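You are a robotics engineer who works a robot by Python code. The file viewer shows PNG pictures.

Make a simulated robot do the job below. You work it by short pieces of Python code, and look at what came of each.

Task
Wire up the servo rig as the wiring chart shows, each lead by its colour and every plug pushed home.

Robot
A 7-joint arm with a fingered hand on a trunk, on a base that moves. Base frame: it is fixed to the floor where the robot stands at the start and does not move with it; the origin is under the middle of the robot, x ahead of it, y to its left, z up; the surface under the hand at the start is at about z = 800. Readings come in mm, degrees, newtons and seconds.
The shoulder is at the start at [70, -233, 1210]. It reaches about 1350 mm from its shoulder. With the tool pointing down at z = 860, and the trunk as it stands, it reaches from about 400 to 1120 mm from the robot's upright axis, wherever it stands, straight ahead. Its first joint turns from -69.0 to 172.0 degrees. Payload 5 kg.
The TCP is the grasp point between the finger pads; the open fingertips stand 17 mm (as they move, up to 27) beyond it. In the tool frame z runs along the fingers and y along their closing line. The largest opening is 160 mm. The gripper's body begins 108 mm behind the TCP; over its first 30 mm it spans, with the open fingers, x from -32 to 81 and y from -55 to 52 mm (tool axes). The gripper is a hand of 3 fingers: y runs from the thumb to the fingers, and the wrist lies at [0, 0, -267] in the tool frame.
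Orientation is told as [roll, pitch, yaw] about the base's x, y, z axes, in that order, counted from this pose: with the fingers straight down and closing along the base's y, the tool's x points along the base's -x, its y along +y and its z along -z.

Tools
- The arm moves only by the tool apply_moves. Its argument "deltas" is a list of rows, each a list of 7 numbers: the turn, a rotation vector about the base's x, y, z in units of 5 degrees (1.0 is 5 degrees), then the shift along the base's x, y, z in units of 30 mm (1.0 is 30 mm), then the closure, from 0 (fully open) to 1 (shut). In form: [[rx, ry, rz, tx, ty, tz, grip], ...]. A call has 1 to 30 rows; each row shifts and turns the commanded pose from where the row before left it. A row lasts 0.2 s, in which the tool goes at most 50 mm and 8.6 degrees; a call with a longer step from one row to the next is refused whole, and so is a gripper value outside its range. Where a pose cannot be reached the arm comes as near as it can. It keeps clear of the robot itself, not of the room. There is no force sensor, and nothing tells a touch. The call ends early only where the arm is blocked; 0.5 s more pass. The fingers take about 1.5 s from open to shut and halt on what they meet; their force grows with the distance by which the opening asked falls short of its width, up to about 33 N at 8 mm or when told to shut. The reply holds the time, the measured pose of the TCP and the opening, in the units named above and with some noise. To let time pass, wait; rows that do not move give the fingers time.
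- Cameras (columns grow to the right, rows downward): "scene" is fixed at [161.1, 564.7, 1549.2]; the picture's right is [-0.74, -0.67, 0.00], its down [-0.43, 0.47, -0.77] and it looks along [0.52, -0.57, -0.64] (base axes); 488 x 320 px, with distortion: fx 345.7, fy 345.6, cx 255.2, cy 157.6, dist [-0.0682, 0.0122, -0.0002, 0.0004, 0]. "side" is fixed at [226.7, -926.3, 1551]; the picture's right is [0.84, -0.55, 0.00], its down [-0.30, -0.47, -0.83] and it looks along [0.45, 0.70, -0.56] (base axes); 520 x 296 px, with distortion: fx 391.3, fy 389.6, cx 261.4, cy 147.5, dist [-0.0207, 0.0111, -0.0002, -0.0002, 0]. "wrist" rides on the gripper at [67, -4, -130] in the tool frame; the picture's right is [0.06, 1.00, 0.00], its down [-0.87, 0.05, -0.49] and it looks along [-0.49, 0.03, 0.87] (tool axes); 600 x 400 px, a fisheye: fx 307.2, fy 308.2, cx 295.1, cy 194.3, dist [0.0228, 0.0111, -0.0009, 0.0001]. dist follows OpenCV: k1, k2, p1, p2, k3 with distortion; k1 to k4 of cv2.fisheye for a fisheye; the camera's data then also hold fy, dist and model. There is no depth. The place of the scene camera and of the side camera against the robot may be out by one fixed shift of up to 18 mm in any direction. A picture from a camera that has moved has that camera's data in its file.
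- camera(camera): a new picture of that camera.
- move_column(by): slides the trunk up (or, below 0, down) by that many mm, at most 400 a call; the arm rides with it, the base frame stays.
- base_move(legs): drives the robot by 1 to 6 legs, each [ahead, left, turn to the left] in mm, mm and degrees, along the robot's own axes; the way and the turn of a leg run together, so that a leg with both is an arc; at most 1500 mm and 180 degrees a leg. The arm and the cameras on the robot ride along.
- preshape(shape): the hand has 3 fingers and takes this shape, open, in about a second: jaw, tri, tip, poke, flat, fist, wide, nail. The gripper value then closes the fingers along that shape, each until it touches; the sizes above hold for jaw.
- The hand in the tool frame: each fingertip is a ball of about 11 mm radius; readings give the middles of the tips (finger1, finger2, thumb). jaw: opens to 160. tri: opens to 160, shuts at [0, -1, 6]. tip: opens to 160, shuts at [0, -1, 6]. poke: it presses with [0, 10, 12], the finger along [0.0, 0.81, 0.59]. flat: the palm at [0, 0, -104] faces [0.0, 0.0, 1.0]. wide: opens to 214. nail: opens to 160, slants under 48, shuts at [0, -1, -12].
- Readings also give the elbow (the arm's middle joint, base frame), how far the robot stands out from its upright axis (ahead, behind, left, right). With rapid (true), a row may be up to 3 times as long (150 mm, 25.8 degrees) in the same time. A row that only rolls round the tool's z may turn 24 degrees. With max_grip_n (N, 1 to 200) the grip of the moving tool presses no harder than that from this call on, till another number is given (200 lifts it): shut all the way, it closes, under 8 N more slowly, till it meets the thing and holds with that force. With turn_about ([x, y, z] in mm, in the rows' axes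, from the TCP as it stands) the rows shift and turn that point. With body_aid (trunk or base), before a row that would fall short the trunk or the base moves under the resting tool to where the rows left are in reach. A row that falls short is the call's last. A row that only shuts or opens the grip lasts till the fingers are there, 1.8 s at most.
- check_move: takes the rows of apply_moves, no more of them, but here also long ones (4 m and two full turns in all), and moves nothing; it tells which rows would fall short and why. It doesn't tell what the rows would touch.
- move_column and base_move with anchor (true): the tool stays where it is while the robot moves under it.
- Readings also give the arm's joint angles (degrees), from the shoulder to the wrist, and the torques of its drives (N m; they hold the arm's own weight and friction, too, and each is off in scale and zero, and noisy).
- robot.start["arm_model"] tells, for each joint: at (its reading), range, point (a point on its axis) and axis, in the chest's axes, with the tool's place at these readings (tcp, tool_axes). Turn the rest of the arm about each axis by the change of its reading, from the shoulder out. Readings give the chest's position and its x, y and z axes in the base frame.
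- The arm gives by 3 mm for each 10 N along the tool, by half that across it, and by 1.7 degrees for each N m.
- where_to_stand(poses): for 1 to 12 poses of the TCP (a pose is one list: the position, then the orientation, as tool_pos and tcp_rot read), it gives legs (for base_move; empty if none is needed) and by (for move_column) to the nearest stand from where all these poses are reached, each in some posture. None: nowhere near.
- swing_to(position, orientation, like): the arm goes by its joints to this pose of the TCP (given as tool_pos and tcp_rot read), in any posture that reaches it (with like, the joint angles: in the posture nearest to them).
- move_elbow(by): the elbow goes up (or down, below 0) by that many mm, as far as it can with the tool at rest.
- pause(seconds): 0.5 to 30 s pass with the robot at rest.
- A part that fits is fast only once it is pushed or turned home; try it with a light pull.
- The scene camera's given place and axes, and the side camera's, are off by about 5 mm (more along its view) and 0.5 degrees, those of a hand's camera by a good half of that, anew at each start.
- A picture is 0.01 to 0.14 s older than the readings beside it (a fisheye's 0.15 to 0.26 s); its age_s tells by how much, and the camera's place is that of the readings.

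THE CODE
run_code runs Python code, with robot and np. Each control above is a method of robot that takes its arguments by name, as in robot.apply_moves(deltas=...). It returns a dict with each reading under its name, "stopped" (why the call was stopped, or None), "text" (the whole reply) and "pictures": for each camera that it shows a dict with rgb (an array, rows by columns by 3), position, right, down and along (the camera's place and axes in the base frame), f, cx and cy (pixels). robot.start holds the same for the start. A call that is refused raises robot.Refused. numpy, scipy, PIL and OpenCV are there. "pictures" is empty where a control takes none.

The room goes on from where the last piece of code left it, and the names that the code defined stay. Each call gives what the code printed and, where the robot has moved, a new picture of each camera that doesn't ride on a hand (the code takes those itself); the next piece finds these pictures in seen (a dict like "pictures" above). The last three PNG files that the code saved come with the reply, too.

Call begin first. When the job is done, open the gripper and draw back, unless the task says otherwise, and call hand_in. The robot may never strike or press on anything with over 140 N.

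Request:
begin()

```text
The code runs in /workdir/runs/start0.
time: 0.0
tool_pos: [591.8, -759.3, 1138.4]
tcp_rot: [0.0, 0.0, 0.0]
finger_gap: 160.1
shape: jaw
fingertips: [[14.2, 89.6, 7.3], [-15.0, 89.8, 6.5], [0.1, -91.4, 4.5]]
joint angles: [-8.3, 128.8, -2.2, 93.2, -74.7, 37.2, 10.7]
joint torques: [21.05, 43.94, 17.6, -14.58, 0.79, 0.59, -0.83]
elbow: [159.7, -671.7, 1549.2]
trunk travel left (down, up): [-600.0, 340.0]
robot x, y, heading: [-0.9, -4.7, 0.1]
stands out: [639.0, 280.0, 280.0, 863.0]
chest position: [3.7, -7.6, 1209.9]
chest axes: [[1.0, 0.0, -0.0026], [0.0, 1.0, 0.006], [0.0026, -0.006, 1.0]]
at 0 s; pictures: scene, side
```

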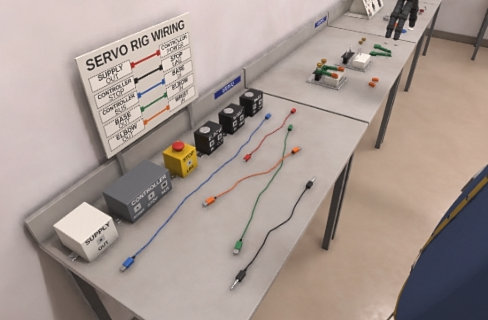

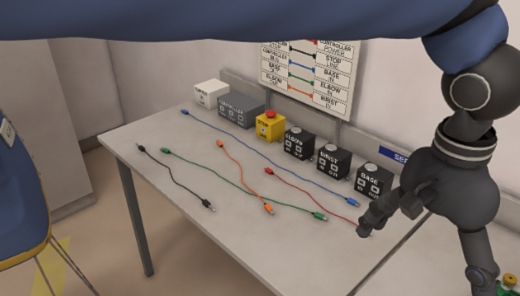

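```python
from PIL import Image
import cv2
print(robot.start.keys())
print(robot.start['arm_model'])
print(robot.start['text'])
for k,p in robot.start['pictures'].items():
    print(k,{a:b for a,b in p.items() if a!='rgb'})
def save(p,name,s=3,crop=None):
    im=p['rgb'] if isinstance(p,dict) else p
    if crop: im=im[crop[1]:crop[3],crop[0]:crop[2]]
    Image.fromarray(cv2.resize(im,None,fx=s,fy=s,interpolation=cv2.INTER_CUBIC)).save(name)
save(robot.start['pictures']['scene'],'a.png',3)
save(robot.start['pictures']['side'],'b.png',3)
r=robot.camera(camera='wrist')
print(r['text'])
p=r['pictures']['wrist'];print({a:b for a,b in p.items() if a!='rgb'})
save(p,'c.png',2)
```

```text
dict_keys(['stopped', 'text', 'time', 'tool_pos', 'tcp_rot', 'finger_gap', 'shape', 'fingertips', 'joint angles', 'joint torques', 'elbow', 'trunk travel left (down, up)', 'robot x, y, heading', 'stands out', 'chest position', 'chest axes', 'pictures', 'arm_model'])
{'at': [-8.32, 128.82, -2.21, 93.24, -74.66, 37.23, 10.66], 'range': [[-66.0, 170.0], [-23.0, 147.0], [-147.0, 147.0], [2.0, 144.0], [-84.0, 84.0], [-115.0, 115.0], [-172.0, 172.0]], 'point': [[66.8, -138.0, 1.6], [66.8, -225.9, 2.1], [81.8, -356.6, 107.4], [154.0, -662.3, 346.7], [574.4, -683.7, 282.2], [585.2, -740.5, 207.9], [585.5, -741.1, 152.9]], 'axis': [[0.0, -1.0, 0.006], [-0.9898, 0.0009, 0.1422], [0.0891, -0.7754, 0.6251], [0.1488, 0.631, 0.7614], [0.1446, -0.7756, 0.6145], [0.9827, 0.1849, 0.0022], [0.0044, -0.0113, -0.9999]], 'slides': [False, False, False, False, False, False, False], 'tcp': [586.4, -743.5, -58.8], 'tool_axes': [[-1.0, 0.0, -0.0044], [0.0, 0.9999, -0.0113], [0.0044, -0.0113, -0.9999]]}
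time: 0.0
tool_pos: [591.8, -759.3, 1138.4]
tcp_rot: [0.0, 0.0, 0.0]
finger_gap: 160.1
shape: jaw
fingertips: [[14.2, 89.6, 7.3], [-15.0, 89.8, 6.5], [0.1, -91.4, 4.5]]
joint angles: [-8.3, 128.8, -2.2, 93.2, -74.7, 37.2, 10.7]
joint torques: [21.05, 43.94, 17.6, -14.58, 0.79, 0.59, -0.83]
elbow: [159.7, -671.7, 1549.2]
trunk travel left (down, up): [-600.0, 340.0]
robot x, y, heading: [-0.9, -4.7, 0.1]
stands out: [639.0, 280.0, 280.0, 863.0]
chest position: [3.7, -7.6, 1209.9]
chest axes: [[1.0, 0.0, -0.0026], [0.0, 1.0, 0.006], [0.0026, -0.006, 1.0]]
scene {'position': array([ 161.1,  564.7, 1549.2]), 'right': array([-0.7416, -0.6709,  0.    ]), 'down': array([-0.4275,  0.4725, -0.7707]), 'along': array([ 0.5171, -0.5715, -0.6372]), 'f': 345.7, 'cx': 255.2, 'cy': 157.6, 'fy': 345.6, 'dist': array([-0.0682,  0.0122, -0.0002,  0.0004,  0.    ]), 'model': 'radial', 'age_s': 0.1}
wrist {'position': array([ 527.3, -761.6, 1268.5]), 'right': array([-6.250e-02,  9.981e-01, -5.000e-04]), 'down': array([0.8696, 0.0547, 0.4907]), 'along': array([ 0.4898,  0.0302, -0.8713]), 'f': 307.2, 'cx': 295.1, 'cy': 194.3, 'fy': 308.2, 'dist': array([ 0.0228,  0.0111, -0.0009,  0.0001]), 'model': 'fisheye', 'age_s': 0.182}
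side {'position': array([ 226.7, -926.3, 1551. ]), 'right': array([ 0.8368, -0.5475,  0.    ]), 'down': array([-0.3047, -0.4657, -0.8308]), 'along': array([ 0.4549,  0.6953, -0.5565]), 'f': 391.3, 'cx': 261.4, 'cy': 147.5, 'fy': 389.6, 'dist': array([-0.0207,  0.0111, -0.0002, -0.0002,  0.    ]), 'model': 'radial', 'age_s': 0.07}
taken
{'position': array([ 527.3, -761.6, 1268.5]), 'right': array([-6.250e-02,  9.981e-01, -5.000e-04]), 'down': array([0.8696, 0.0547, 0.4907]), 'along': array([ 0.4898,  0.0302, -0.8713]), 'f': 307.2, 'cx': 295.1, 'cy': 194.3, 'fy': 308.2, 'dist': array([ 0.0228,  0.0111, -0.0009,  0.0001]), 'model': 'fisheye', 'age_s': 0.182}
at 0 s; pictures: a.png, b.png, c.png
```

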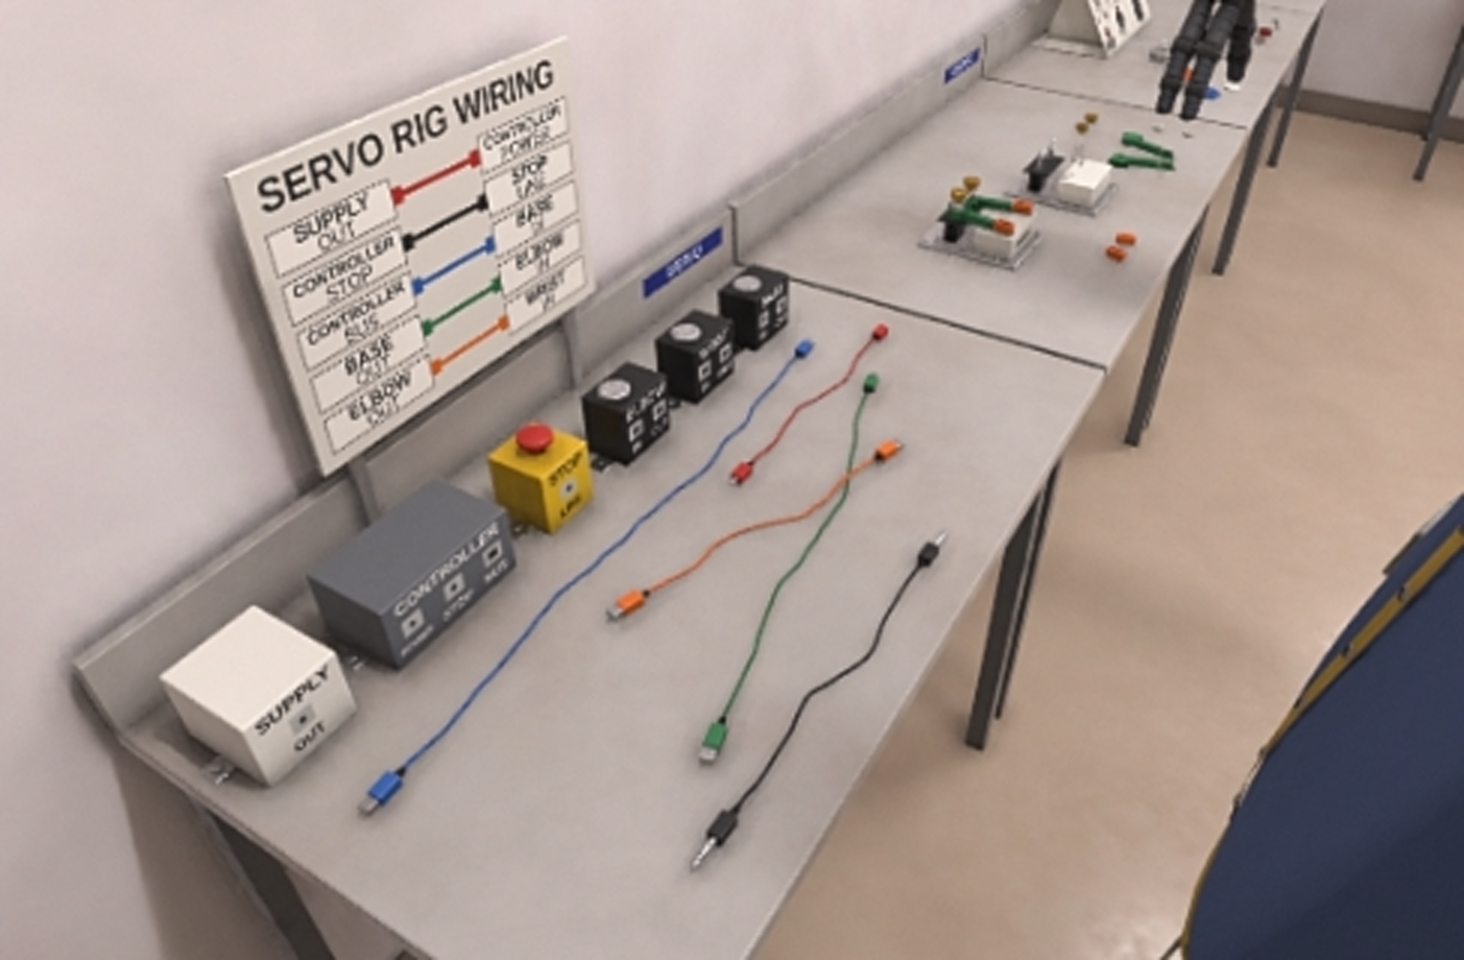

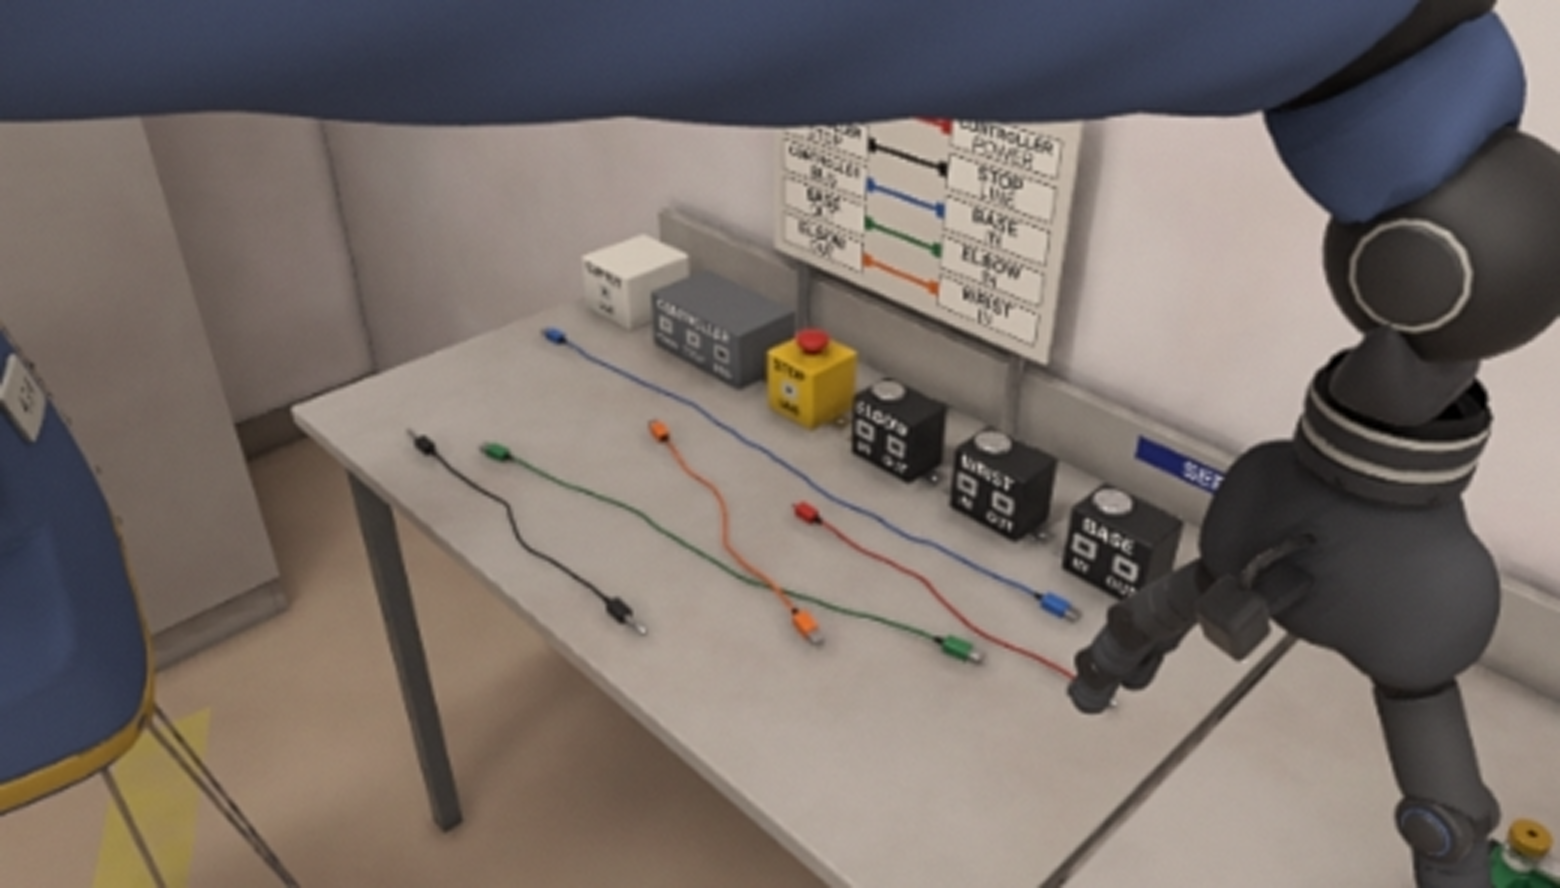

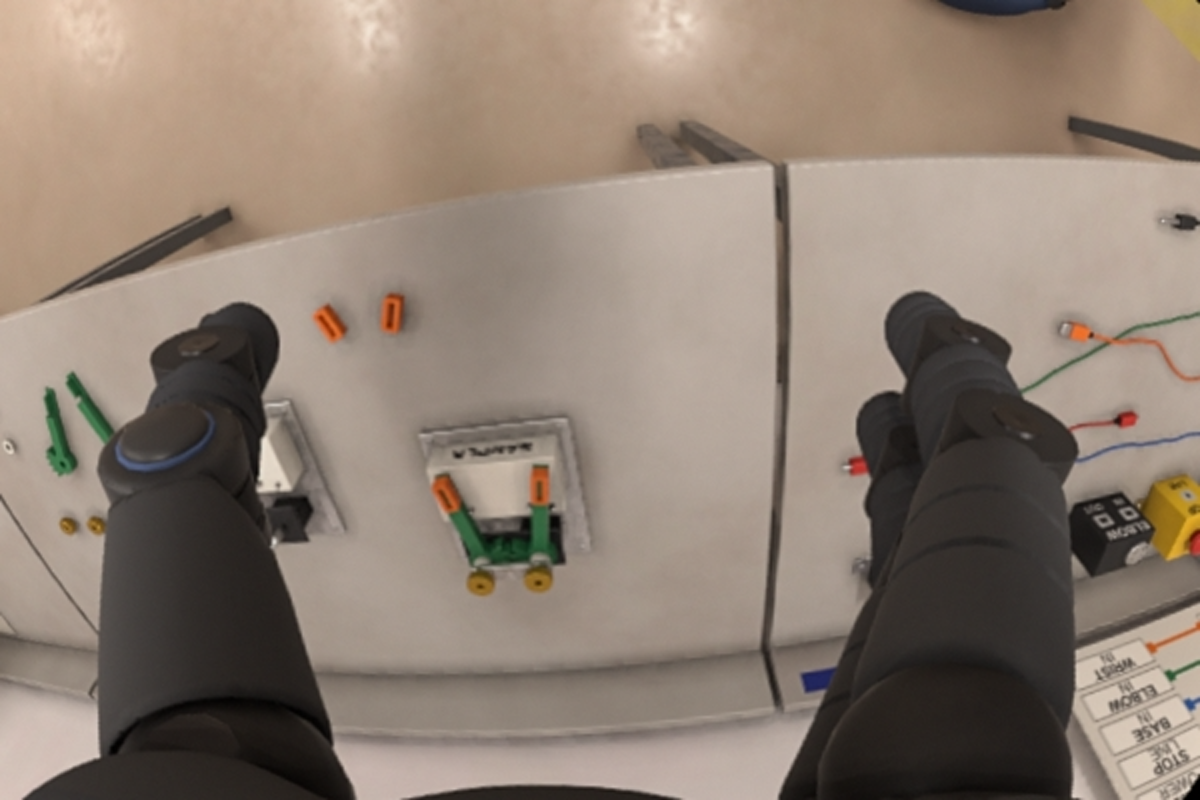

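```python
from scipy.spatial.transform import Rotation as Rot
def KD(p):
    K=np.array([[p['f'],0,p['cx']],[0,p['fy'],p['cy']],[0,0,1.]]);return K,np.array(p['dist'],float)
def camR(p):
    R=np.array([p['right'],p['down'],p['along']],float).T
    u,s,vt=np.linalg.svd(R);return u@vt
def raycam(p,uv):
    K,D=KD(p);uv=np.array(uv,float).reshape(-1,1,2)
    if p['model']=='fisheye': n=cv2.fisheye.undistortPoints(uv,K,D.reshape(4,1))
    else: n=cv2.undistortPoints(uv,K,D)
    n=n.reshape(-1,2);d=np.c_[n,np.ones(len(n))];return d/np.linalg.norm(d,axis=1)[:,None]
def ray(p,uv):
    return raycam(p,uv)@camR(p).T
def proj(p,X):
    K,D=KD(p);X=np.array(X,float).reshape(-1,3);c=(X-p['position'])@camR(p)
    if p['model']=='fisheye':
        r=np.hypot(c[:,0],c[:,1]);th=np.arctan2(r,c[:,2]);td=th*(1+D[0]*th**2+D[1]*th**4+D[2]*th**6+D[3]*th**8)
        s=td/np.maximum(r,1e-9);return np.c_[K[0,0]*c[:,0]*s+K[0,2],K[1,1]*c[:,1]*s+K[1,2]]
    return cv2.projectPoints(c,np.zeros(3),np.zeros(3),K,D)[0].reshape(-1,2)
def onz(p,uv,z):
    d=ray(p,uv);t=(z-p['position'][2])/d[:,2];return p['position']+d*t[:,None]
def onx(p,uv,x):
    d=ray(p,uv);t=(x-p['position'][0])/d[:,0];return p['position']+d*t[:,None]
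def tri(obs):
    A=np.zeros((3,3));b=np.zeros(3)
    for p,uv in obs:
        d=ray(p,uv)[0];M=np.eye(3)-np.outer(d,d);A+=M;b+=M@p['position']
    X=np.linalg.solve(A,b)
    return X,[np.round(proj(p,X)[0]-np.array(uv),1) for p,uv in obs]
np.set_printoptions(precision=2,suppress=True,linewidth=150)
S=robot.start['pictures']['scene'];D_=robot.start['pictures']['side']
def u3(x,y,s=3): return ((x+.5)/s-.5,(y+.5)/s-.5)
pairs={'blueL':((384,788),(554,337)),'blueR':((804,349),(1056,605)),'redL':((741,471),(806,513)),'greenL':((715,737),(496,452)),'greenR':((871,382),(957,649)),
'orL':((630,602),(659,430)),'orR':((888,451),(805,625)),'blkL':((722,826),(425,445)),'blkR':((929,553),(619,609)),
'sup':((303,719),(606,293)),'pow':((414,623),(665,326)),'cstop':((455,587),(693,340)),'bus':((493,553),(722,355)),'line':((569,488),(790,390)),
'elbin':((636,430),(866,430)),'elbout':((660,411),(896,447)),'wrin':((705,371),(967,486)),'wrout':((727,353),(1003,504)),'bin':((764,319),(1085,547)),'bout':((783,303),(1126,569))}
for k,(a,b) in pairs.items():
    print(k,*tri([(S,u3(*a)),(D_,u3(*b))]))
print(onz(S,[u3(1105,370),u3(752,958),u3(125,735),u3(740,265),u3(880,332)],800))
print(onz(D_,[u3(295,408),u3(830,886)],800))
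```

```text
blueL [732.51 413.7  791.06] [array([0.7, 0.9]), array([ 0.5, -0.6])]
blueR [ 919.76 -350.39  785.11] [array([0.2, 0.3]), array([ 0.3, -0.4])]
redL [797.72 -98.13 790.43] [array([0.6, 0.8]), array([ 0.7, -0.8])]
greenL [560.83 187.42 794.62] [array([0.7, 0.8]), array([ 0.6, -0.5])]
greenR [ 800.15 -345.27  787.15] [array([0.5, 0.7]), array([ 0.7, -0.9])]
orL [739.01 127.34 793.23] [array([0.3, 0.4]), array([ 0.3, -0.3])]
orR [ 697.39 -243.52  789.29] [array([0.3, 0.4]), array([ 0.4, -0.5])]
blkL [496.49 246.12 794.23] [array([0.6, 0.6]), array([ 0.4, -0.3])]
blkR [ 558.56 -130.5   792.86] [array([0.5, 0.5]), array([ 0.5, -0.5])]
sup [820.46 430.75 825.04] [array([0.4, 0.5]), array([ 0.2, -0.3])]
pow [843.62 301.8  824.99] [array([0.5, 0.7]), array([ 0.4, -0.5])]
cstop [854.91 247.81 825.04] [array([0.4, 0.6]), array([ 0.3, -0.4])]
bus [866.25 193.87 825.01] [array([0.4, 0.6]), array([ 0.3, -0.5])]
line [890.26  76.24 824.15] [array([0.2, 0.3]), array([ 0.2, -0.3])]
elbin [914.55 -43.38 823.3 ] [array([0.1, 0.2]), array([ 0.2, -0.2])]
elbout [922.38 -88.66 822.37] [array([0.1, 0.2]), array([ 0.1, -0.2])]
wrin [ 943.14 -186.05  820.4 ] [array([0.2, 0.4]), array([ 0.3, -0.4])]
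wrout [ 950.82 -233.22  821.93] [array([0.1, 0.2]), array([ 0.2, -0.2])]
bin [ 973.53 -329.15  819.76] [array([0.2, 0.3]), array([ 0.3, -0.4])]
bout [ 980.99 -376.36  821.06] [array([0.2, 0.3]), array([ 0.3, -0.4])]
[[ 584.81 -559.81  800.  ]
 [ 403.99  312.26  800.  ]
 [ 947.6   546.28  800.  ]
 [1129.54 -446.03  800.  ]
 [ 857.91 -435.6   800.  ]]
[[ 387.37  400.83  800.  ]
 [ 546.41 -497.89  800.  ]]
at 0 s; pictures: none, as the robot has not moved
```

```python
def show(r,keys=('time','tool_pos','tcp_rot','finger_gap','fingertips','joint angles','stopped')):
    print({k:r.get(k) for k in keys})
ims=[]
for sh in ['tip','nail','tri','jaw']:
    r=robot.preshape(shape=sh);print(sh,r['fingertips'],r['finger_gap'])
    for g in [0.75,0.88,1.0]:
        r=robot.apply_moves(deltas=[[0,0,0,0,0,0,g]]);print('  ',g,r['fingertips'],r['finger_gap'])
        if g==0.88:
            ims.append(robot.camera(camera='wrist')['pictures']['wrist']['rgb'])
            ims.append(robot.camera(camera='side')['pictures']['side']['rgb'])
print(r['text'])
Image.fromarray(np.vstack([np.hstack(ims[0:4:2]),np.hstack(ims[4:8:2])])).save('a.png')
save(np.hstack([i[130:296,330:520] for i in ims[1::2]]),'b.png',2)
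```

```text
tip [[14.2, 89.6, 7.3], [-15.0, 89.8, 6.5], [0.1, -91.4, 4.5]] 160.1
   0.75 [[15.3, 30.4, 7.0], [-14.9, 30.3, 6.9], [-0.5, -31.8, 5.1]] 39.1
   0.88 [[15.0, 18.2, 5.9], [-15.5, 19.0, 5.9], [0.0, -17.9, 3.7]] 18.6
   1.0 [[15.2, 6.1, 5.3], [-15.4, 4.9, 5.5], [0.0, -4.3, 3.6]] 0.2
nail [[15.4, 80.3, 10.0], [-15.5, 80.0, 9.8], [0.2, -85.6, 7.8]] 159.1
   0.75 [[14.8, 30.6, -12.7], [-14.6, 30.4, -11.9], [-0.2, -32.2, -13.2]] 38.7
   0.88 [[14.5, 17.9, -11.5], [-14.9, 18.0, -12.3], [0.5, -20.7, -13.4]] 18.9
   1.0 [[14.6, 4.9, -12.5], [-15.0, 4.6, -13.2], [0.0, -7.7, -13.6]] 0.0
tri [[15.8, 86.1, 8.3], [-14.9, 85.6, 8.1], [0.4, -89.6, 6.5]] 150.2
   0.75 [[14.7, 30.2, 6.2], [-14.8, 30.7, 5.8], [-0.2, -32.0, 5.2]] 38.8
   0.88 [[15.0, 19.7, 5.9], [-15.8, 19.3, 5.9], [-0.2, -20.9, 4.8]] 19.5
   1.0 [[15.2, 4.9, 3.7], [-14.7, 5.7, 3.2], [-0.5, -3.6, 2.9]] 0.0
jaw [[14.9, 81.1, 9.9], [-15.2, 80.5, 9.8], [0.7, -86.4, 7.9]] 159.3
   0.75 [[15.2, 28.5, 6.3], [-14.9, 29.0, 6.2], [-0.2, -31.8, 5.6]] 39.8
   0.88 [[15.2, 18.9, 5.9], [-15.3, 19.2, 6.0], [-0.2, -20.0, 4.5]] 18.1
   1.0 [[15.0, 5.4, 4.0], [-15.4, 4.4, 3.8], [-0.4, -4.1, 1.5]] 0.0
time: 26.2
tool_pos: [591.4, -755.8, 1139.3]
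tcp_rot: [0.1, 0.0, 0.0]
finger_gap: 0.0
shape: jaw
fingertips: [[15.0, 5.4, 4.0], [-15.4, 4.4, 3.8], [-0.4, -4.1, 1.5]]
joint angles: [-8.2, 128.9, -2.2, 93.4, -74.8, 37.4, 10.7]
joint torques: [20.72, 44.12, 16.1, -14.83, 0.73, 0.71, -0.81]
elbow: [158.0, -672.7, 1552.3]
joints allow a turn about the tool's z of: [160.0, -190.0]
trunk travel left (down, up): [-600.0, 340.0]
robot x, y, heading: [-0.9, -4.7, 0.1]
stands out: [639.0, 280.0, 280.0, 822.0]
chest position: [3.7, -7.6, 1209.9]
chest axes: [[1.0, 0.0, -0.0026], [0.0, 1.0, 0.006], [0.0026, -0.006, 1.0]]
at 26 s; pictures: scene, side, a.png, b.png
```

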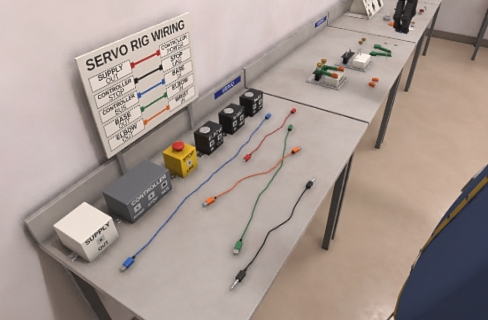

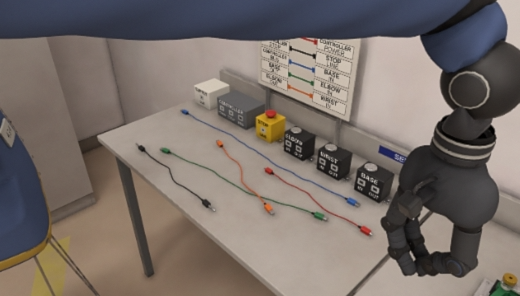

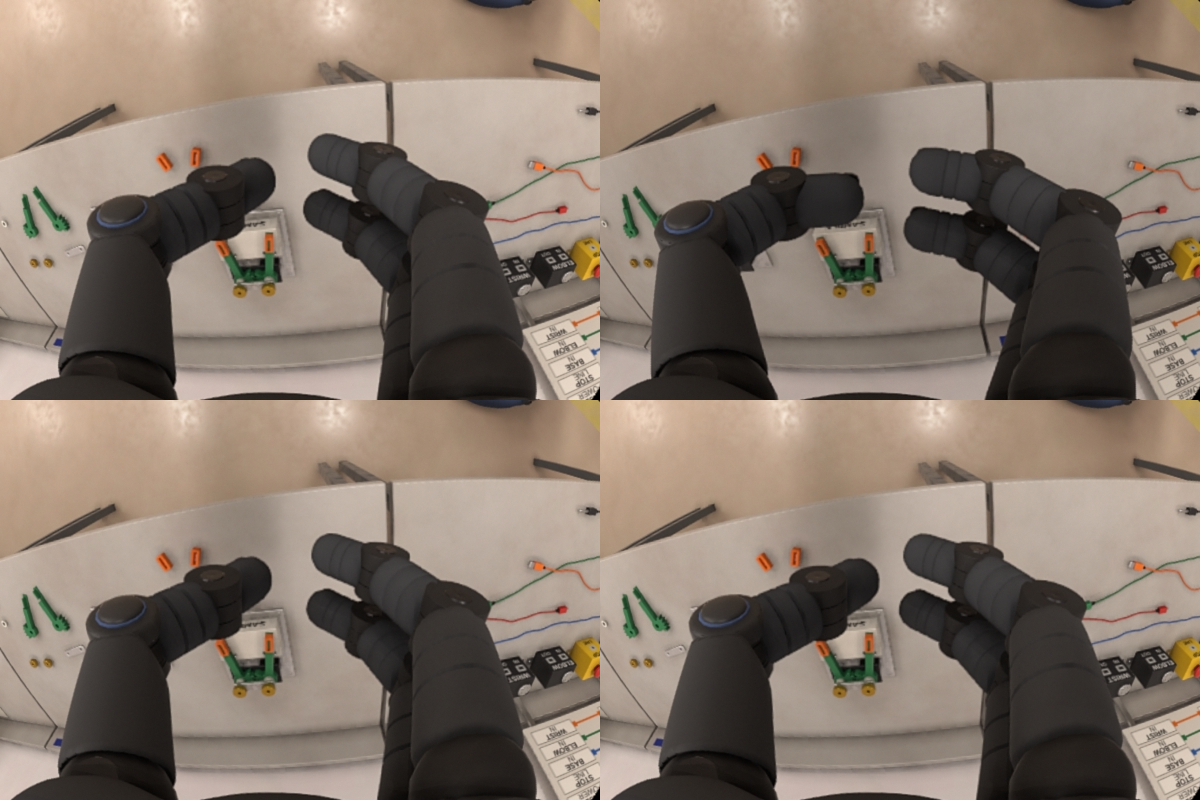

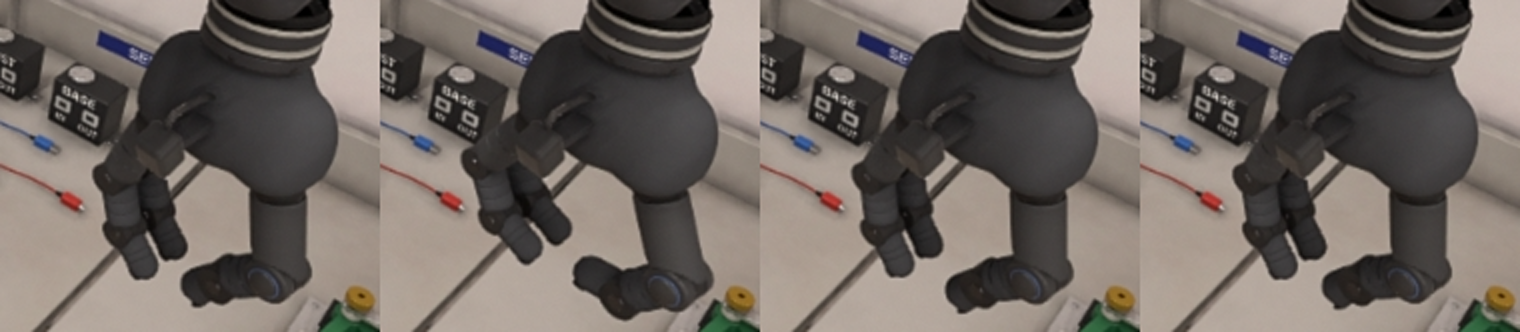

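```python
R0=np.diag([-1.,1,-1])
def Rrpy(rpy): return Rot.from_euler('xyz',rpy,degrees=True).as_matrix()
def Rtool(rpy): return Rrpy(rpy)@R0
G={'g':1.0,'last':r}
def state(n=1):
    ps=[];rs=[]
    r=robot.pause(seconds=0.5);G['last']=r
    return r
def pose(r=None):
    r=r or G['last'];return np.array(r['tool_pos'],float),np.array(r['tcp_rot'],float)
def rows_to(p0,rpy0,p1,rpy1,g,step=30,ang=6):
    rv=Rot.from_matrix(Rrpy(rpy1)@Rrpy(rpy0).T).as_rotvec(degrees=True);d=np.array(p1,float)-p0
    n=max(1,int(np.ceil(max(np.linalg.norm(d)/step,np.linalg.norm(rv)/ang))))
    return [list(rv/n/5)+list(d/n/30)+[g]]*n
def run(rows,**kw):
    r=None
    for i in range(0,len(rows),30):
        r=robot.apply_moves(deltas=[[float(x) for x in q] for q in rows[i:i+30]],**kw);G['last']=r
        if r['stopped']: print('STOPPED',r['stopped']);break
    G['g']=rows[-1][6]
    return r
def goto(p1,rpy1=None,g=None,step=30,ang=6,**kw):
    p0,rpy0=pose()
    if rpy1 is None: rpy1=rpy0
    if g is None: g=G['g']
    return run(rows_to(p0,rpy0,p1,rpy1,g,step,ang),**kw)
def wrist():
    r=robot.camera(camera='wrist');return r['pictures']['wrist']
r=robot.apply_moves(deltas=[[0,0,0,0,0,0,0]]);G['last']=r;G['g']=0;show(r)
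print(robot.check_move(deltas=[[0,0,11.25/5,(700-591)/30,(-250+757)/30,-120/30,0],[0,0,0,-100/30,600/30,0,0]])['text'])
r=goto([700,-250,1020],[0,0,11.25],0);show(r)
print(r['pictures'].keys())
robot.pause(seconds=0.5)
W1=wrist();save(W1['rgb'][::-1,::-1],'a.png',2.5)
```

```text
{'time': 27.3, 'tool_pos': [591.4, -755.8, 1139.3], 'tcp_rot': [0.1, 0.0, 0.0], 'finger_gap': 160.0, 'fingertips': [[15.4, 90.7, 7.2], [-15.3, 90.8, 6.9], [0.3, -92.1, 5.2]], 'joint angles': [-8.2, 128.9, -2.2, 93.4, -74.8, 37.4, 10.7], 'stopped': None}
would fall short: row 2 (row 2: joint 1, 2, 5 at its end (1 is at the shoulder); short by 467.0 mm and 0.0 degrees; another posture of the arm reaches the last pose; with body_aid the robot looks for a place from which the rows are in reach)
fingertips at the last pose, as now bent (base frame): [[568.0, 436.0, 1013.0], [597.0, 442.0, 1013.0], [618.0, 261.0, 1015.0]]
{'time': 31.4, 'tool_pos': [700.0, -250.9, 1022.7], 'tcp_rot': [-0.1, 0.1, 11.3], 'finger_gap': 160.2, 'fingertips': [[15.1, 90.4, 6.0], [-14.5, 90.0, 5.9], [0.3, -92.1, 5.2]], 'joint angles': [-43.7, 143.6, 45.8, 114.5, -63.7, 26.9, 58.8], 'stopped': None}
dict_keys([])
at 32 s; pictures: scene, side, a.png
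```

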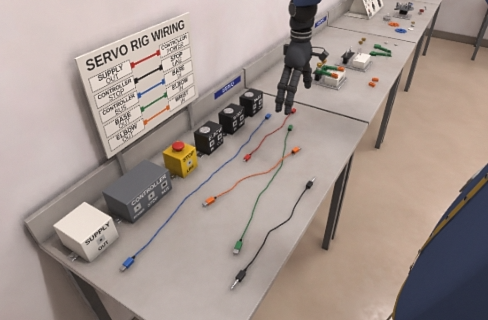

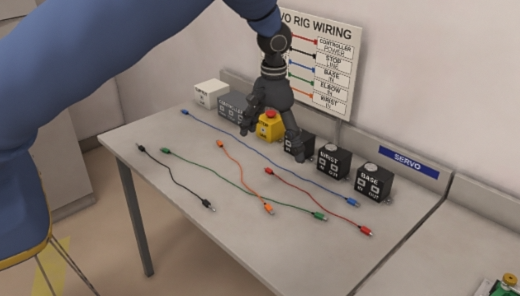

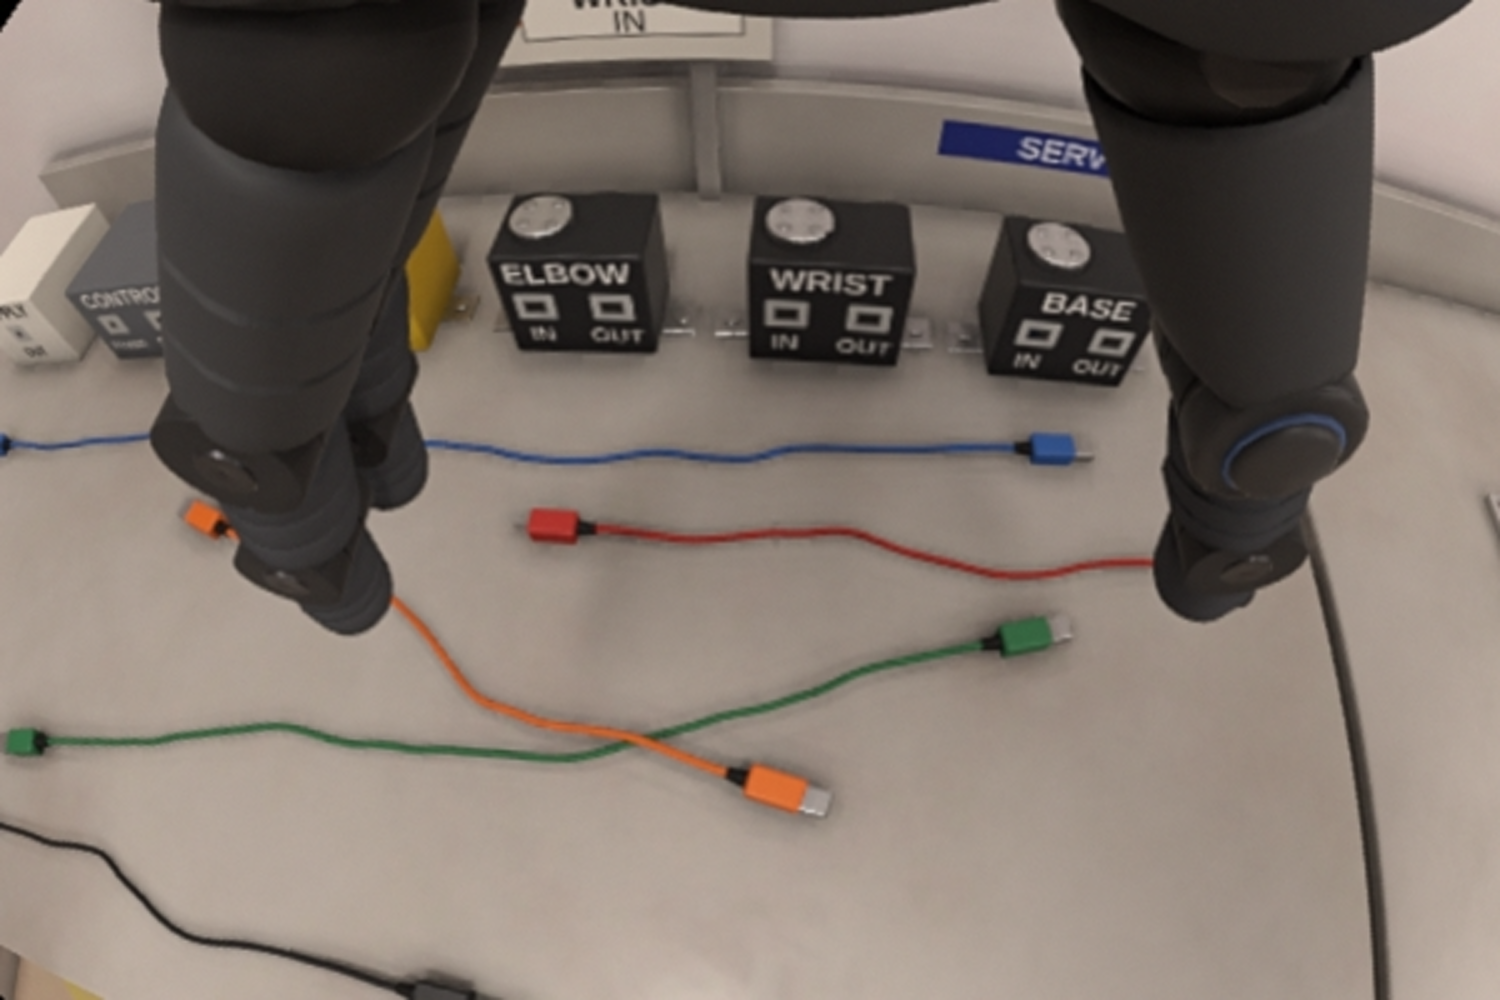

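```python
AM=robot.start['arm_model']
AX=np.array(AM['axis'],float);AX/=np.linalg.norm(AX,axis=1)[:,None];PT=np.array(AM['point'],float);Q0=np.array(AM['at']);RNG=np.array(AM['range'])
def fk(q,full=False):
    R=np.eye(3);t=np.zeros(3);pts=[];axs=[]
    for i in range(7):
        pts.append(R@PT[i]+t);axs.append(R@AX[i])
        Ri=Rot.from_rotvec(AX[i]*np.radians(q[i]-Q0[i])).as_matrix()
        t=R@(PT[i]-Ri@PT[i])+t;R=R@Ri
    p=R@np.array(AM['tcp'])+t;Rt=R@np.array(AM['tool_axes']).T
    return (p,Rt,np.array(pts),np.array(axs)) if full else (p,Rt)
r=G['last'];print(r['text'])
p,Rt,pts,axs=fk(r['joint angles'],True);C=np.array(r['chest axes']).T
print(C@p+r['chest position'],C@Rt);print(pts)
print(np.linalg.norm(np.diff(pts,axis=0),axis=1))
def ik(p,Rt,q0,it=150):
    q=np.array(q0,float);mid=RNG.mean(1);half=(RNG[:,1]-RNG[:,0])/2
    for k in range(it):
        pp,RR,pts,axs=fk(q,True)
        e=np.r_[(p-pp)/300,Rot.from_matrix(Rt@RR.T).as_rotvec()]
        J=np.vstack([np.cross(axs,pp-pts).T/300,axs.T])
        Jp=J.T@np.linalg.inv(J@J.T+1e-4*np.eye(6))
        z=-((q-mid)/half)**3*0.15
        dq=Jp@e+(np.eye(7)-Jp@J)@z*(k<it-15)
        m=np.abs(dq).max()
        if m>0.2:dq*=0.2/m
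        q=np.clip(q+np.degrees(dq),RNG[:,0],RNG[:,1])
    return q,np.linalg.norm(e[:3])*300,np.degrees(np.linalg.norm(e[3:])),pts[3]
print('cabinet',onz(D_,[u3(285,605),u3(160,668),u3(240,455),u3(375,405),u3(450,828)],0))
for zc in [1210,1400,1540]:
  for x,y in [(600,-500),(600,-233),(600,0),(850,-500),(850,-233),(850,0)]:
    q,e1,e2,el=ik(np.array([x,y,820-zc]),Rtool([0,0,0]),r['joint angles'],80)
    print(zc,x,y,np.round(q),round(e1,1),round(e2,1),np.round(el+[0,0,zc]))
```

```text
time: 31.4
tool_pos: [700.0, -250.9, 1022.7]
tcp_rot: [-0.1, 0.1, 11.3]
finger_gap: 160.2
shape: jaw
fingertips: [[15.1, 90.4, 6.0], [-14.5, 90.0, 5.9], [0.3, -92.1, 5.2]]
joint angles: [-43.7, 143.6, 45.8, 114.5, -63.7, 26.9, 58.8]
joint torques: [36.35, 16.19, 17.47, -12.09, 0.9, 0.52, -0.85]
elbow: [411.2, -545.0, 1529.8]
joints allow a turn about the tool's z of: [110.0, -230.0]
trunk travel left (down, up): [-600.0, 340.0]
robot x, y, heading: [-0.9, -4.7, 0.1]
stands out: [760.0, 280.0, 280.0, 648.0]
chest position: [5.1, -5.0, 1209.6]
chest axes: [[1.0, -0.0001, -0.0041], [0.0001, 1.0, 0.0039], [0.0041, -0.0039, 1.0]]
[ 696.8  -244.38 1027.11] [[-0.98 -0.2   0.  ]
 [-0.2   0.98 -0.01]
 [ 0.   -0.01 -1.  ]]
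[[  66.8  -138.      1.6 ]
 [  66.78 -225.9     2.11]
 [ 160.21 -325.36  100.98]
 [ 408.3  -535.48  325.09]
 [ 650.51 -220.66  171.52]
 [ 690.96 -236.39   87.98]
 [ 691.29 -237.08   32.98]]
[ 87.9  168.51 394.88 425.86  94.15  55.  ]
cabinet [[ 353.2  1070.33    0.  ]
 [ 114.18 1017.12    0.  ]
 [ 396.35 1671.36    0.  ]
 [ 730.57 1718.84    0.  ]
 [ 440.46  377.4     0.  ]]
1210 600 -500 [-40. 126.  13. 118. -49.  10.  49.] 0.0 0.0 [ 314. -672. 1450.]
1210 600 -233 [-55. 145.  35. 127. -48.   5.  80.] 0.0 0.0 [ 471. -530. 1460.]
1210 600 0 [-66. 147.  62. 122. -63.   4.  98.] 125.4 13.6 [ 520. -503. 1398.]
1210 850 -500 [-60. 143.  24.  84. -45.  29.  44.] 0.0 0.0 [ 480. -549. 1415.]
1210 850 -233 [-66. 147.  47.  90. -58.  19.  59.] 54.3 4.8 [ 521. -507. 1389.]
1210 850 0 [-66. 147.  58.  90. -61.  16.  74.] 233.0 19.3 [ 521. -504. 1396.]
1400 600 -500 [-64. 130.  16. 110. -34.   0.  48.] 0.0 0.0 [ 411. -652. 1531.]
1400 600 -233 [-66. 147.  29. 118. -36.  -7.  77.] 85.1 7.3 [ 519. -515. 1570.]
1400 600 0 [-66. 147.  48. 118. -47.  -8.  96.] 256.7 23.2 [ 521. -507. 1580.]
1400 850 -500 [-66. 147.  15.  78. -25.  25.  53.] 121.8 8.1 [ 516. -523. 1566.]
1400 850 -233 [-66. 147.  35.  87. -39.  14.  65.] 203.3 15.2 [ 520. -513. 1573.]
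1400 850 0 [-66. 147.  47.  90. -46.   9.  78.] 349.3 26.4 [ 521. -508. 1579.]
1540 600 -500 [-66. 144.   4. 102. -12.  -1.  56.] 172.6 11.2 [ 496. -556. 1695.]
1540 600 -233 [-66. 147.  24. 112. -26. -12.  75.] 249.1 18.7 [ 518. -518. 1708.]
1540 600 0 [-66. 147.  40. 114. -38. -16.  93.] 386.2 31.1 [ 520. -510. 1716.]
1540 850 -500 [-66. 147.  13.  74. -16.  21.  57.] 300.8 18.4 [ 516. -524. 1705.]
1540 850 -233 [-66. 147.  29.  85. -28.  10.  67.] 347.6 23.6 [ 519. -516. 1710.]
1540 850 0 [-66. 147.  40.  89. -36.   4.  79.] 466.9 32.8 [ 520. -510. 1716.]
at 32 s; pictures: none, as the robot has not moved
```

```python
rng=np.random.default_rng(0)
def margin(q): return np.minimum(q-RNG[:,0],RNG[:,1]-q).min()
import time
t0=time.time()
for zc in [1210,1400]:
  for x,y,yaw in [(750,-300,0),(750,0,0)]:
    sols=[]
    for k in range(14):
        q,e1,e2,el=ik(np.array([x,y,820-zc]),Rtool([0,0,yaw]),rng.uniform(RNG[:,0],RNG[:,1]),70)
        if e1<1 and e2<1 and not any(np.abs(q-s).max()<12 for s in sols):
            sols.append(q);print(zc,x,y,np.round(q),round(margin(q)),np.round(el+[0,0,zc]))
print(time.time()-t0)
```

```text
1210 750 -300 [ 113.   42. -130.  105.  -62.   11.   60.] 17 [ 480. -576. 1367.]
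1210 750 -300 [-58. 146.  33. 106. -47.  16.  65.] 1 [ 487. -521. 1443.]
1210 750 -300 [ 100.   47. -110.  103.  -77.    4.   56.] 7 [ 473. -610. 1276.]
1210 750 0 [ 102.   19. -112.   99.  -71.    9.   79.] 13 [ 599. -378. 1313.]
1400 750 -300 [  79.   45. -102.   94.  -71.   -9.   48.] 13 [ 481. -598. 1320.]
1400 750 0 [  83.   19. -107.   89.  -70.   -6.   71.] 14 [ 605. -372. 1328.]
0.8031151294708252
at 32 s; pictures: none, as the robot has not moved
```

```python
qn=np.array([100,35,-115,100,-65,5,60.])
for zc in [1210,1300,1400]:
  print('zc',zc)
  for x in [500,650,800,880]:
    s=''
    for y in [-800,-600,-400,-200,0,150,300]:
        q,e1,e2,el=ik(np.array([x,y,820-zc]),Rtool([0,0,0]),qn,70)
        s+=f' {y}:m{margin(q):.0f},e{e1:.0f},q7={q[6]:.0f}'
    print(x,s)
```

```text
zc 1210
500  -800:m1,e0,q7=4 -600:m0,e17,q7=31 -400:m0,e3,q7=60 -200:m6,e0,q7=90 0:m12,e0,q7=109 150:m17,e0,q7=115 300:m13,e0,q7=115
650  -800:m0,e8,q7=1 -600:m0,e4,q7=27 -400:m3,e0,q7=52 -200:m9,e0,q7=74 0:m14,e0,q7=90 150:m15,e0,q7=96 300:m14,e0,q7=97
800  -800:m1,e0,q7=-8 -600:m3,e0,q7=19 -400:m6,e0,q7=41 -200:m10,e0,q7=60 0:m13,e0,q7=73 150:m13,e0,q7=77 300:m10,e0,q7=76
880  -800:m7,e0,q7=-13 -600:m3,e0,q7=13 -400:m7,e0,q7=35 -200:m10,e0,q7=52 0:m11,e0,q7=63 150:m10,e0,q7=66 300:m4,e0,q7=62
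zc 1300
500  -800:m11,e0,q7=4 -600:m7,e0,q7=28 -400:m4,e0,q7=57 -200:m10,e0,q7=86 0:m15,e0,q7=105 150:m15,e0,q7=111 300:m12,e0,q7=112
650  -800:m5,e0,q7=-0 -600:m5,e0,q7=25 -400:m7,e0,q7=49 -200:m11,e0,q7=71 0:m14,e0,q7=87 150:m14,e0,q7=93 300:m13,e0,q7=93
800  -800:m6,e0,q7=-9 -600:m7,e0,q7=18 -400:m9,e0,q7=39 -200:m11,e0,q7=57 0:m13,e0,q7=70 150:m12,e0,q7=74 300:m9,e0,q7=72
880  -800:m15,e0,q7=-8 -600:m7,e0,q7=11 -400:m9,e0,q7=33 -200:m11,e0,q7=49 0:m12,e0,q7=60 150:m10,e0,q7=62 300:m2,e0,q7=57
zc 1400
500  -800:m20,e0,q7=2 -600:m17,e0,q7=24 -400:m11,e0,q7=51 -200:m11,e0,q7=79 0:m14,e0,q7=99 150:m14,e0,q7=105 300:m12,e0,q7=105
650  -800:m14,e0,q7=-2 -600:m13,e0,q7=21 -400:m12,e0,q7=44 -200:m13,e0,q7=66 0:m14,e0,q7=81 150:m14,e0,q7=87 300:m11,e0,q7=87
800  -800:m12,e0,q7=-12 -600:m12,e0,q7=14 -400:m12,e0,q7=35 -200:m13,e0,q7=53 0:m13,e0,q7=65 150:m12,e0,q7=68 300:m8,e0,q7=64
880  -800:m4,e0,q7=6 -600:m11,e0,q7=7 -400:m12,e0,q7=28 -200:m13,e0,q7=44 0:m12,e0,q7=54 150:m10,e0,q7=55 300:m0,e40,q7=60
at 32 s; pictures: none, as the robot has not moved
```

```python
r=robot.move_column(by=190);G['last']=r;show(r)
q,e1,e2,el=ik(np.array([620,-350,1150-1400]),Rtool([0,0,0]),qn,90);print(q,e1,e2,el)
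try:
    r=robot.swing_to(position=[620,-350,1150],orientation=[0,0,0],like=[float(x) for x in q]);G['last']=r;print(r['text'])
except robot.Refused as e: print('refused',e)
```

```text
{'time': 34.8, 'tool_pos': [701.0, -248.7, 1212.2], 'tcp_rot': [0.0, 0.1, 11.3], 'finger_gap': 160.2, 'fingertips': [[15.1, 90.4, 6.0], [-14.5, 90.0, 5.9], [0.3, -92.1, 5.2]], 'joint angles': [-44.1, 143.3, 46.6, 114.5, -64.3, 26.8, 58.7], 'stopped': None}
[ 117.75   58.77 -112.06  122.08  -84.     13.24   61.27] 0.33072190413148245 0.05356652506544701 [ 357.3  -687.09  142.6 ]
time: 48.6
tool_pos: [618.9, -350.3, 1150.0]
tcp_rot: [0.1, 0.0, -0.1]
finger_gap: 160.2
shape: jaw
fingertips: [[15.1, 90.4, 6.0], [-14.5, 90.0, 5.9], [0.3, -92.1, 5.2]]
joint angles: [126.1, 56.0, -121.8, 124.0, -78.5, 15.2, 64.1]
joint torques: [31.06, -12.33, 17.93, -8.03, 0.75, 0.66, -0.79]
elbow: [356.9, -679.9, 1587.5]
trunk travel left (down, up): [-790.0, 150.0]
robot x, y, heading: [-0.9, -4.7, 0.1]
stands out: [678.0, 280.0, 280.0, 782.0]
chest position: [5.6, -6.6, 1400.4]
chest axes: [[1.0, 0.0, -0.0037], [0.0, 1.0, 0.0049], [0.0037, -0.0049, 1.0]]
at 49 s; pictures: scene, side
```

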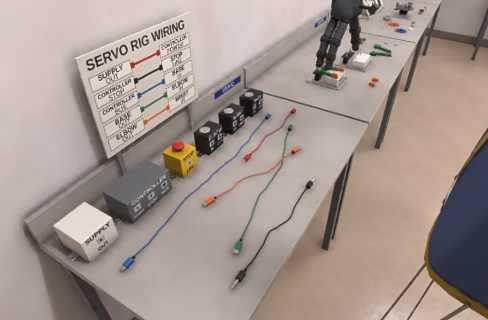

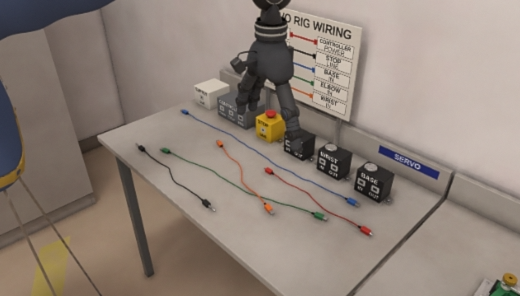

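```python
r=robot.base_move(legs=[[10,135,0],[0,0,11.2]]);G['last']=r;print(r['text'])
TH=11.25
U=np.array([np.cos(np.radians(TH)),np.sin(np.radians(TH)),0]);V=np.array([-U[1],U[0],0]);Z=np.array([0,0,1.])
def B(u,v,z): return u*U+v*V+z*Z
def toB(X): X=np.array(X);return np.stack([X@U,X@V,X@Z],-1)
r=goto(B(760,-400,920),[0,0,TH],0);show(r)
robot.pause(seconds=0.5)
W2=wrist();save(W2['rgb'][::-1,::-1],'a.png',2.5)
print({a:b for a,b in W2.items() if a!='rgb'})
```

```text
time: 51.0
tool_pos: [687.6, -87.7, 1150.0]
tcp_rot: [0.1, 0.0, 11.3]
finger_gap: 160.2
shape: jaw
fingertips: [[15.1, 90.4, 6.0], [-14.5, 90.0, 5.9], [0.3, -92.1, 5.2]]
joint angles: [126.0, 55.9, -121.8, 123.9, -78.4, 15.2, 64.2]
joint torques: [31.98, -11.24, 17.66, -7.45, 0.6, 0.45, -0.82]
elbow: [493.2, -463.3, 1584.9]
trunk travel left (down, up): [-790.0, 150.0]
robot x, y, heading: [11.9, 135.1, 11.1]
stands out: [679.0, 280.0, 280.0, 781.0]
chest position: [17.6, 129.5, 1399.5]
chest axes: [[0.9809, 0.1947, -0.0041], [-0.1947, 0.9809, 0.0042], [0.0049, -0.0034, 1.0]]
{'time': 54.4, 'tool_pos': [822.6, -246.1, 918.4], 'tcp_rot': [0.1, 0.0, 11.2], 'finger_gap': 160.2, 'fingertips': [[15.1, 90.4, 6.0], [-14.5, 90.0, 5.9], [0.3, -92.1, 5.2]], 'joint angles': [103.0, 60.7, -123.8, 97.5, -66.9, 3.1, 35.7], 'stopped': None}
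{'position': array([ 758.4, -262.2, 1048. ]), 'right': array([-0.25,  0.97,  0.  ]), 'down': array([0.84, 0.22, 0.49]), 'along': array([ 0.47,  0.13, -0.87]), 'f': 307.2, 'cx': 295.1, 'cy': 194.3, 'fy': 308.2, 'dist': array([ 0.02,  0.01, -0.  ,  0.  ]), 'model': 'fisheye', 'age_s': 0.173}
at 55 s; pictures: scene, side, a.png
```

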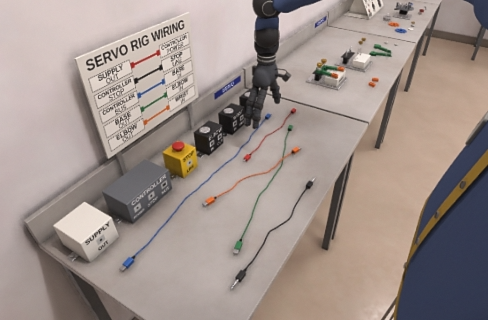

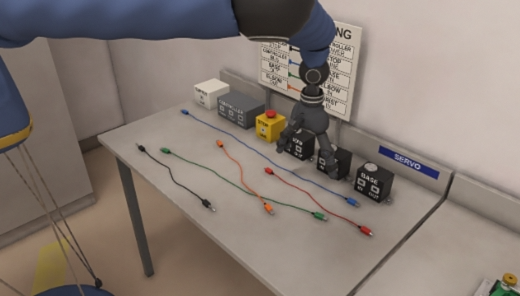

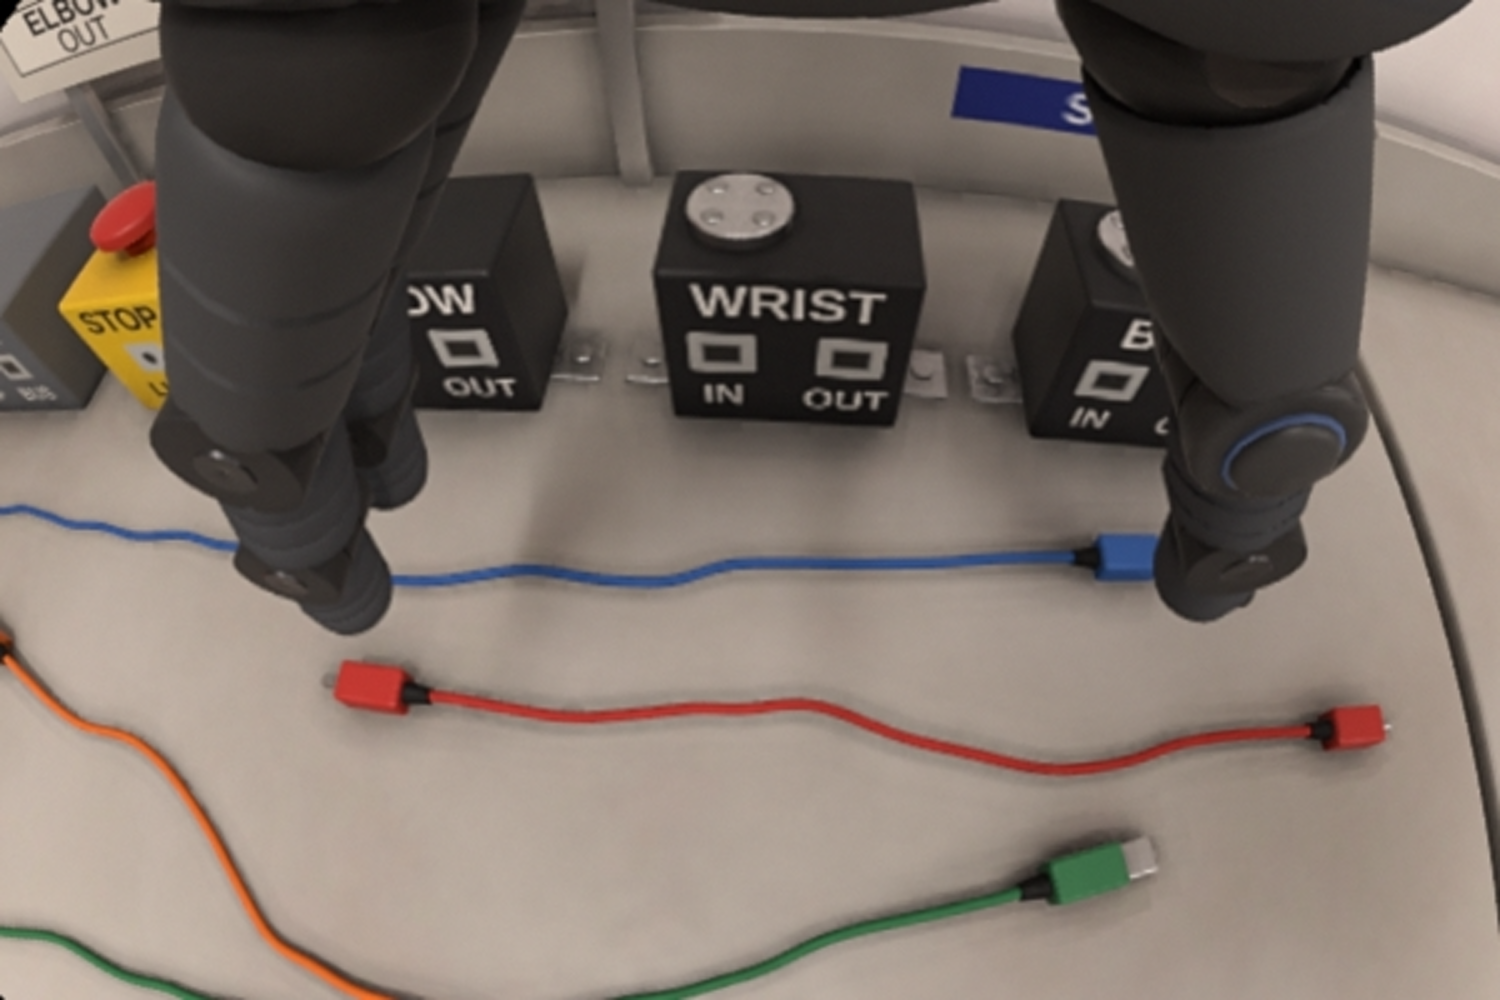

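```python
PICS={}
def snap(name):
    r=robot.pause(seconds=0.5);G['last']=r
    p=wrist();p['tcp']=np.array(r['tool_pos'],float);p['rpy']=np.array(r['tcp_rot'],float);p['tips']=np.array(r['fingertips']);PICS[name]=p;return p
def flip(p): return np.ascontiguousarray(p['rgb'][::-1,::-1])
PICS['W2']=W2
print(robot.check_move(deltas=rows_to(*pose(),B(830,-390,870),[0,-40,TH],0,400,90))['text'])
r=goto(B(820,-390,870),[0,-40,TH],0);show(r)
p=snap('s_wr');save(flip(p),'a.png',2.5)
r=goto(B(820,-535,870),[0,-40,TH],0);show(r)
p=snap('s_base');save(flip(p),'b.png',2.5)
```

```text
every row is in reach
fingertips at the last pose, as now bent (base frame): [[865.0, -132.0, 857.0], [887.0, -128.0, 876.0], [910.0, -309.0, 868.0]]
{'time': 56.8, 'tool_pos': [879.4, -220.6, 872.6], 'tcp_rot': [0.1, -39.8, 11.0], 'finger_gap': 160.2, 'fingertips': [[15.1, 90.4, 6.0], [-14.5, 90.0, 5.9], [0.3, -92.1, 5.2]], 'joint angles': [89.6, 72.3, -122.6, 109.3, -21.1, -29.9, 20.6], 'stopped': None}
{'time': 58.7, 'tool_pos': [907.7, -366.4, 869.7], 'tcp_rot': [-0.2, -40.2, 11.3], 'finger_gap': 160.2, 'fingertips': [[15.1, 90.4, 6.0], [-14.5, 90.0, 5.9], [0.3, -92.1, 5.2]], 'joint angles': [91.6, 79.1, -124.0, 99.2, -18.4, -15.9, 11.1], 'stopped': None}
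at 59 s; pictures: scene, side, a.png, b.png
```

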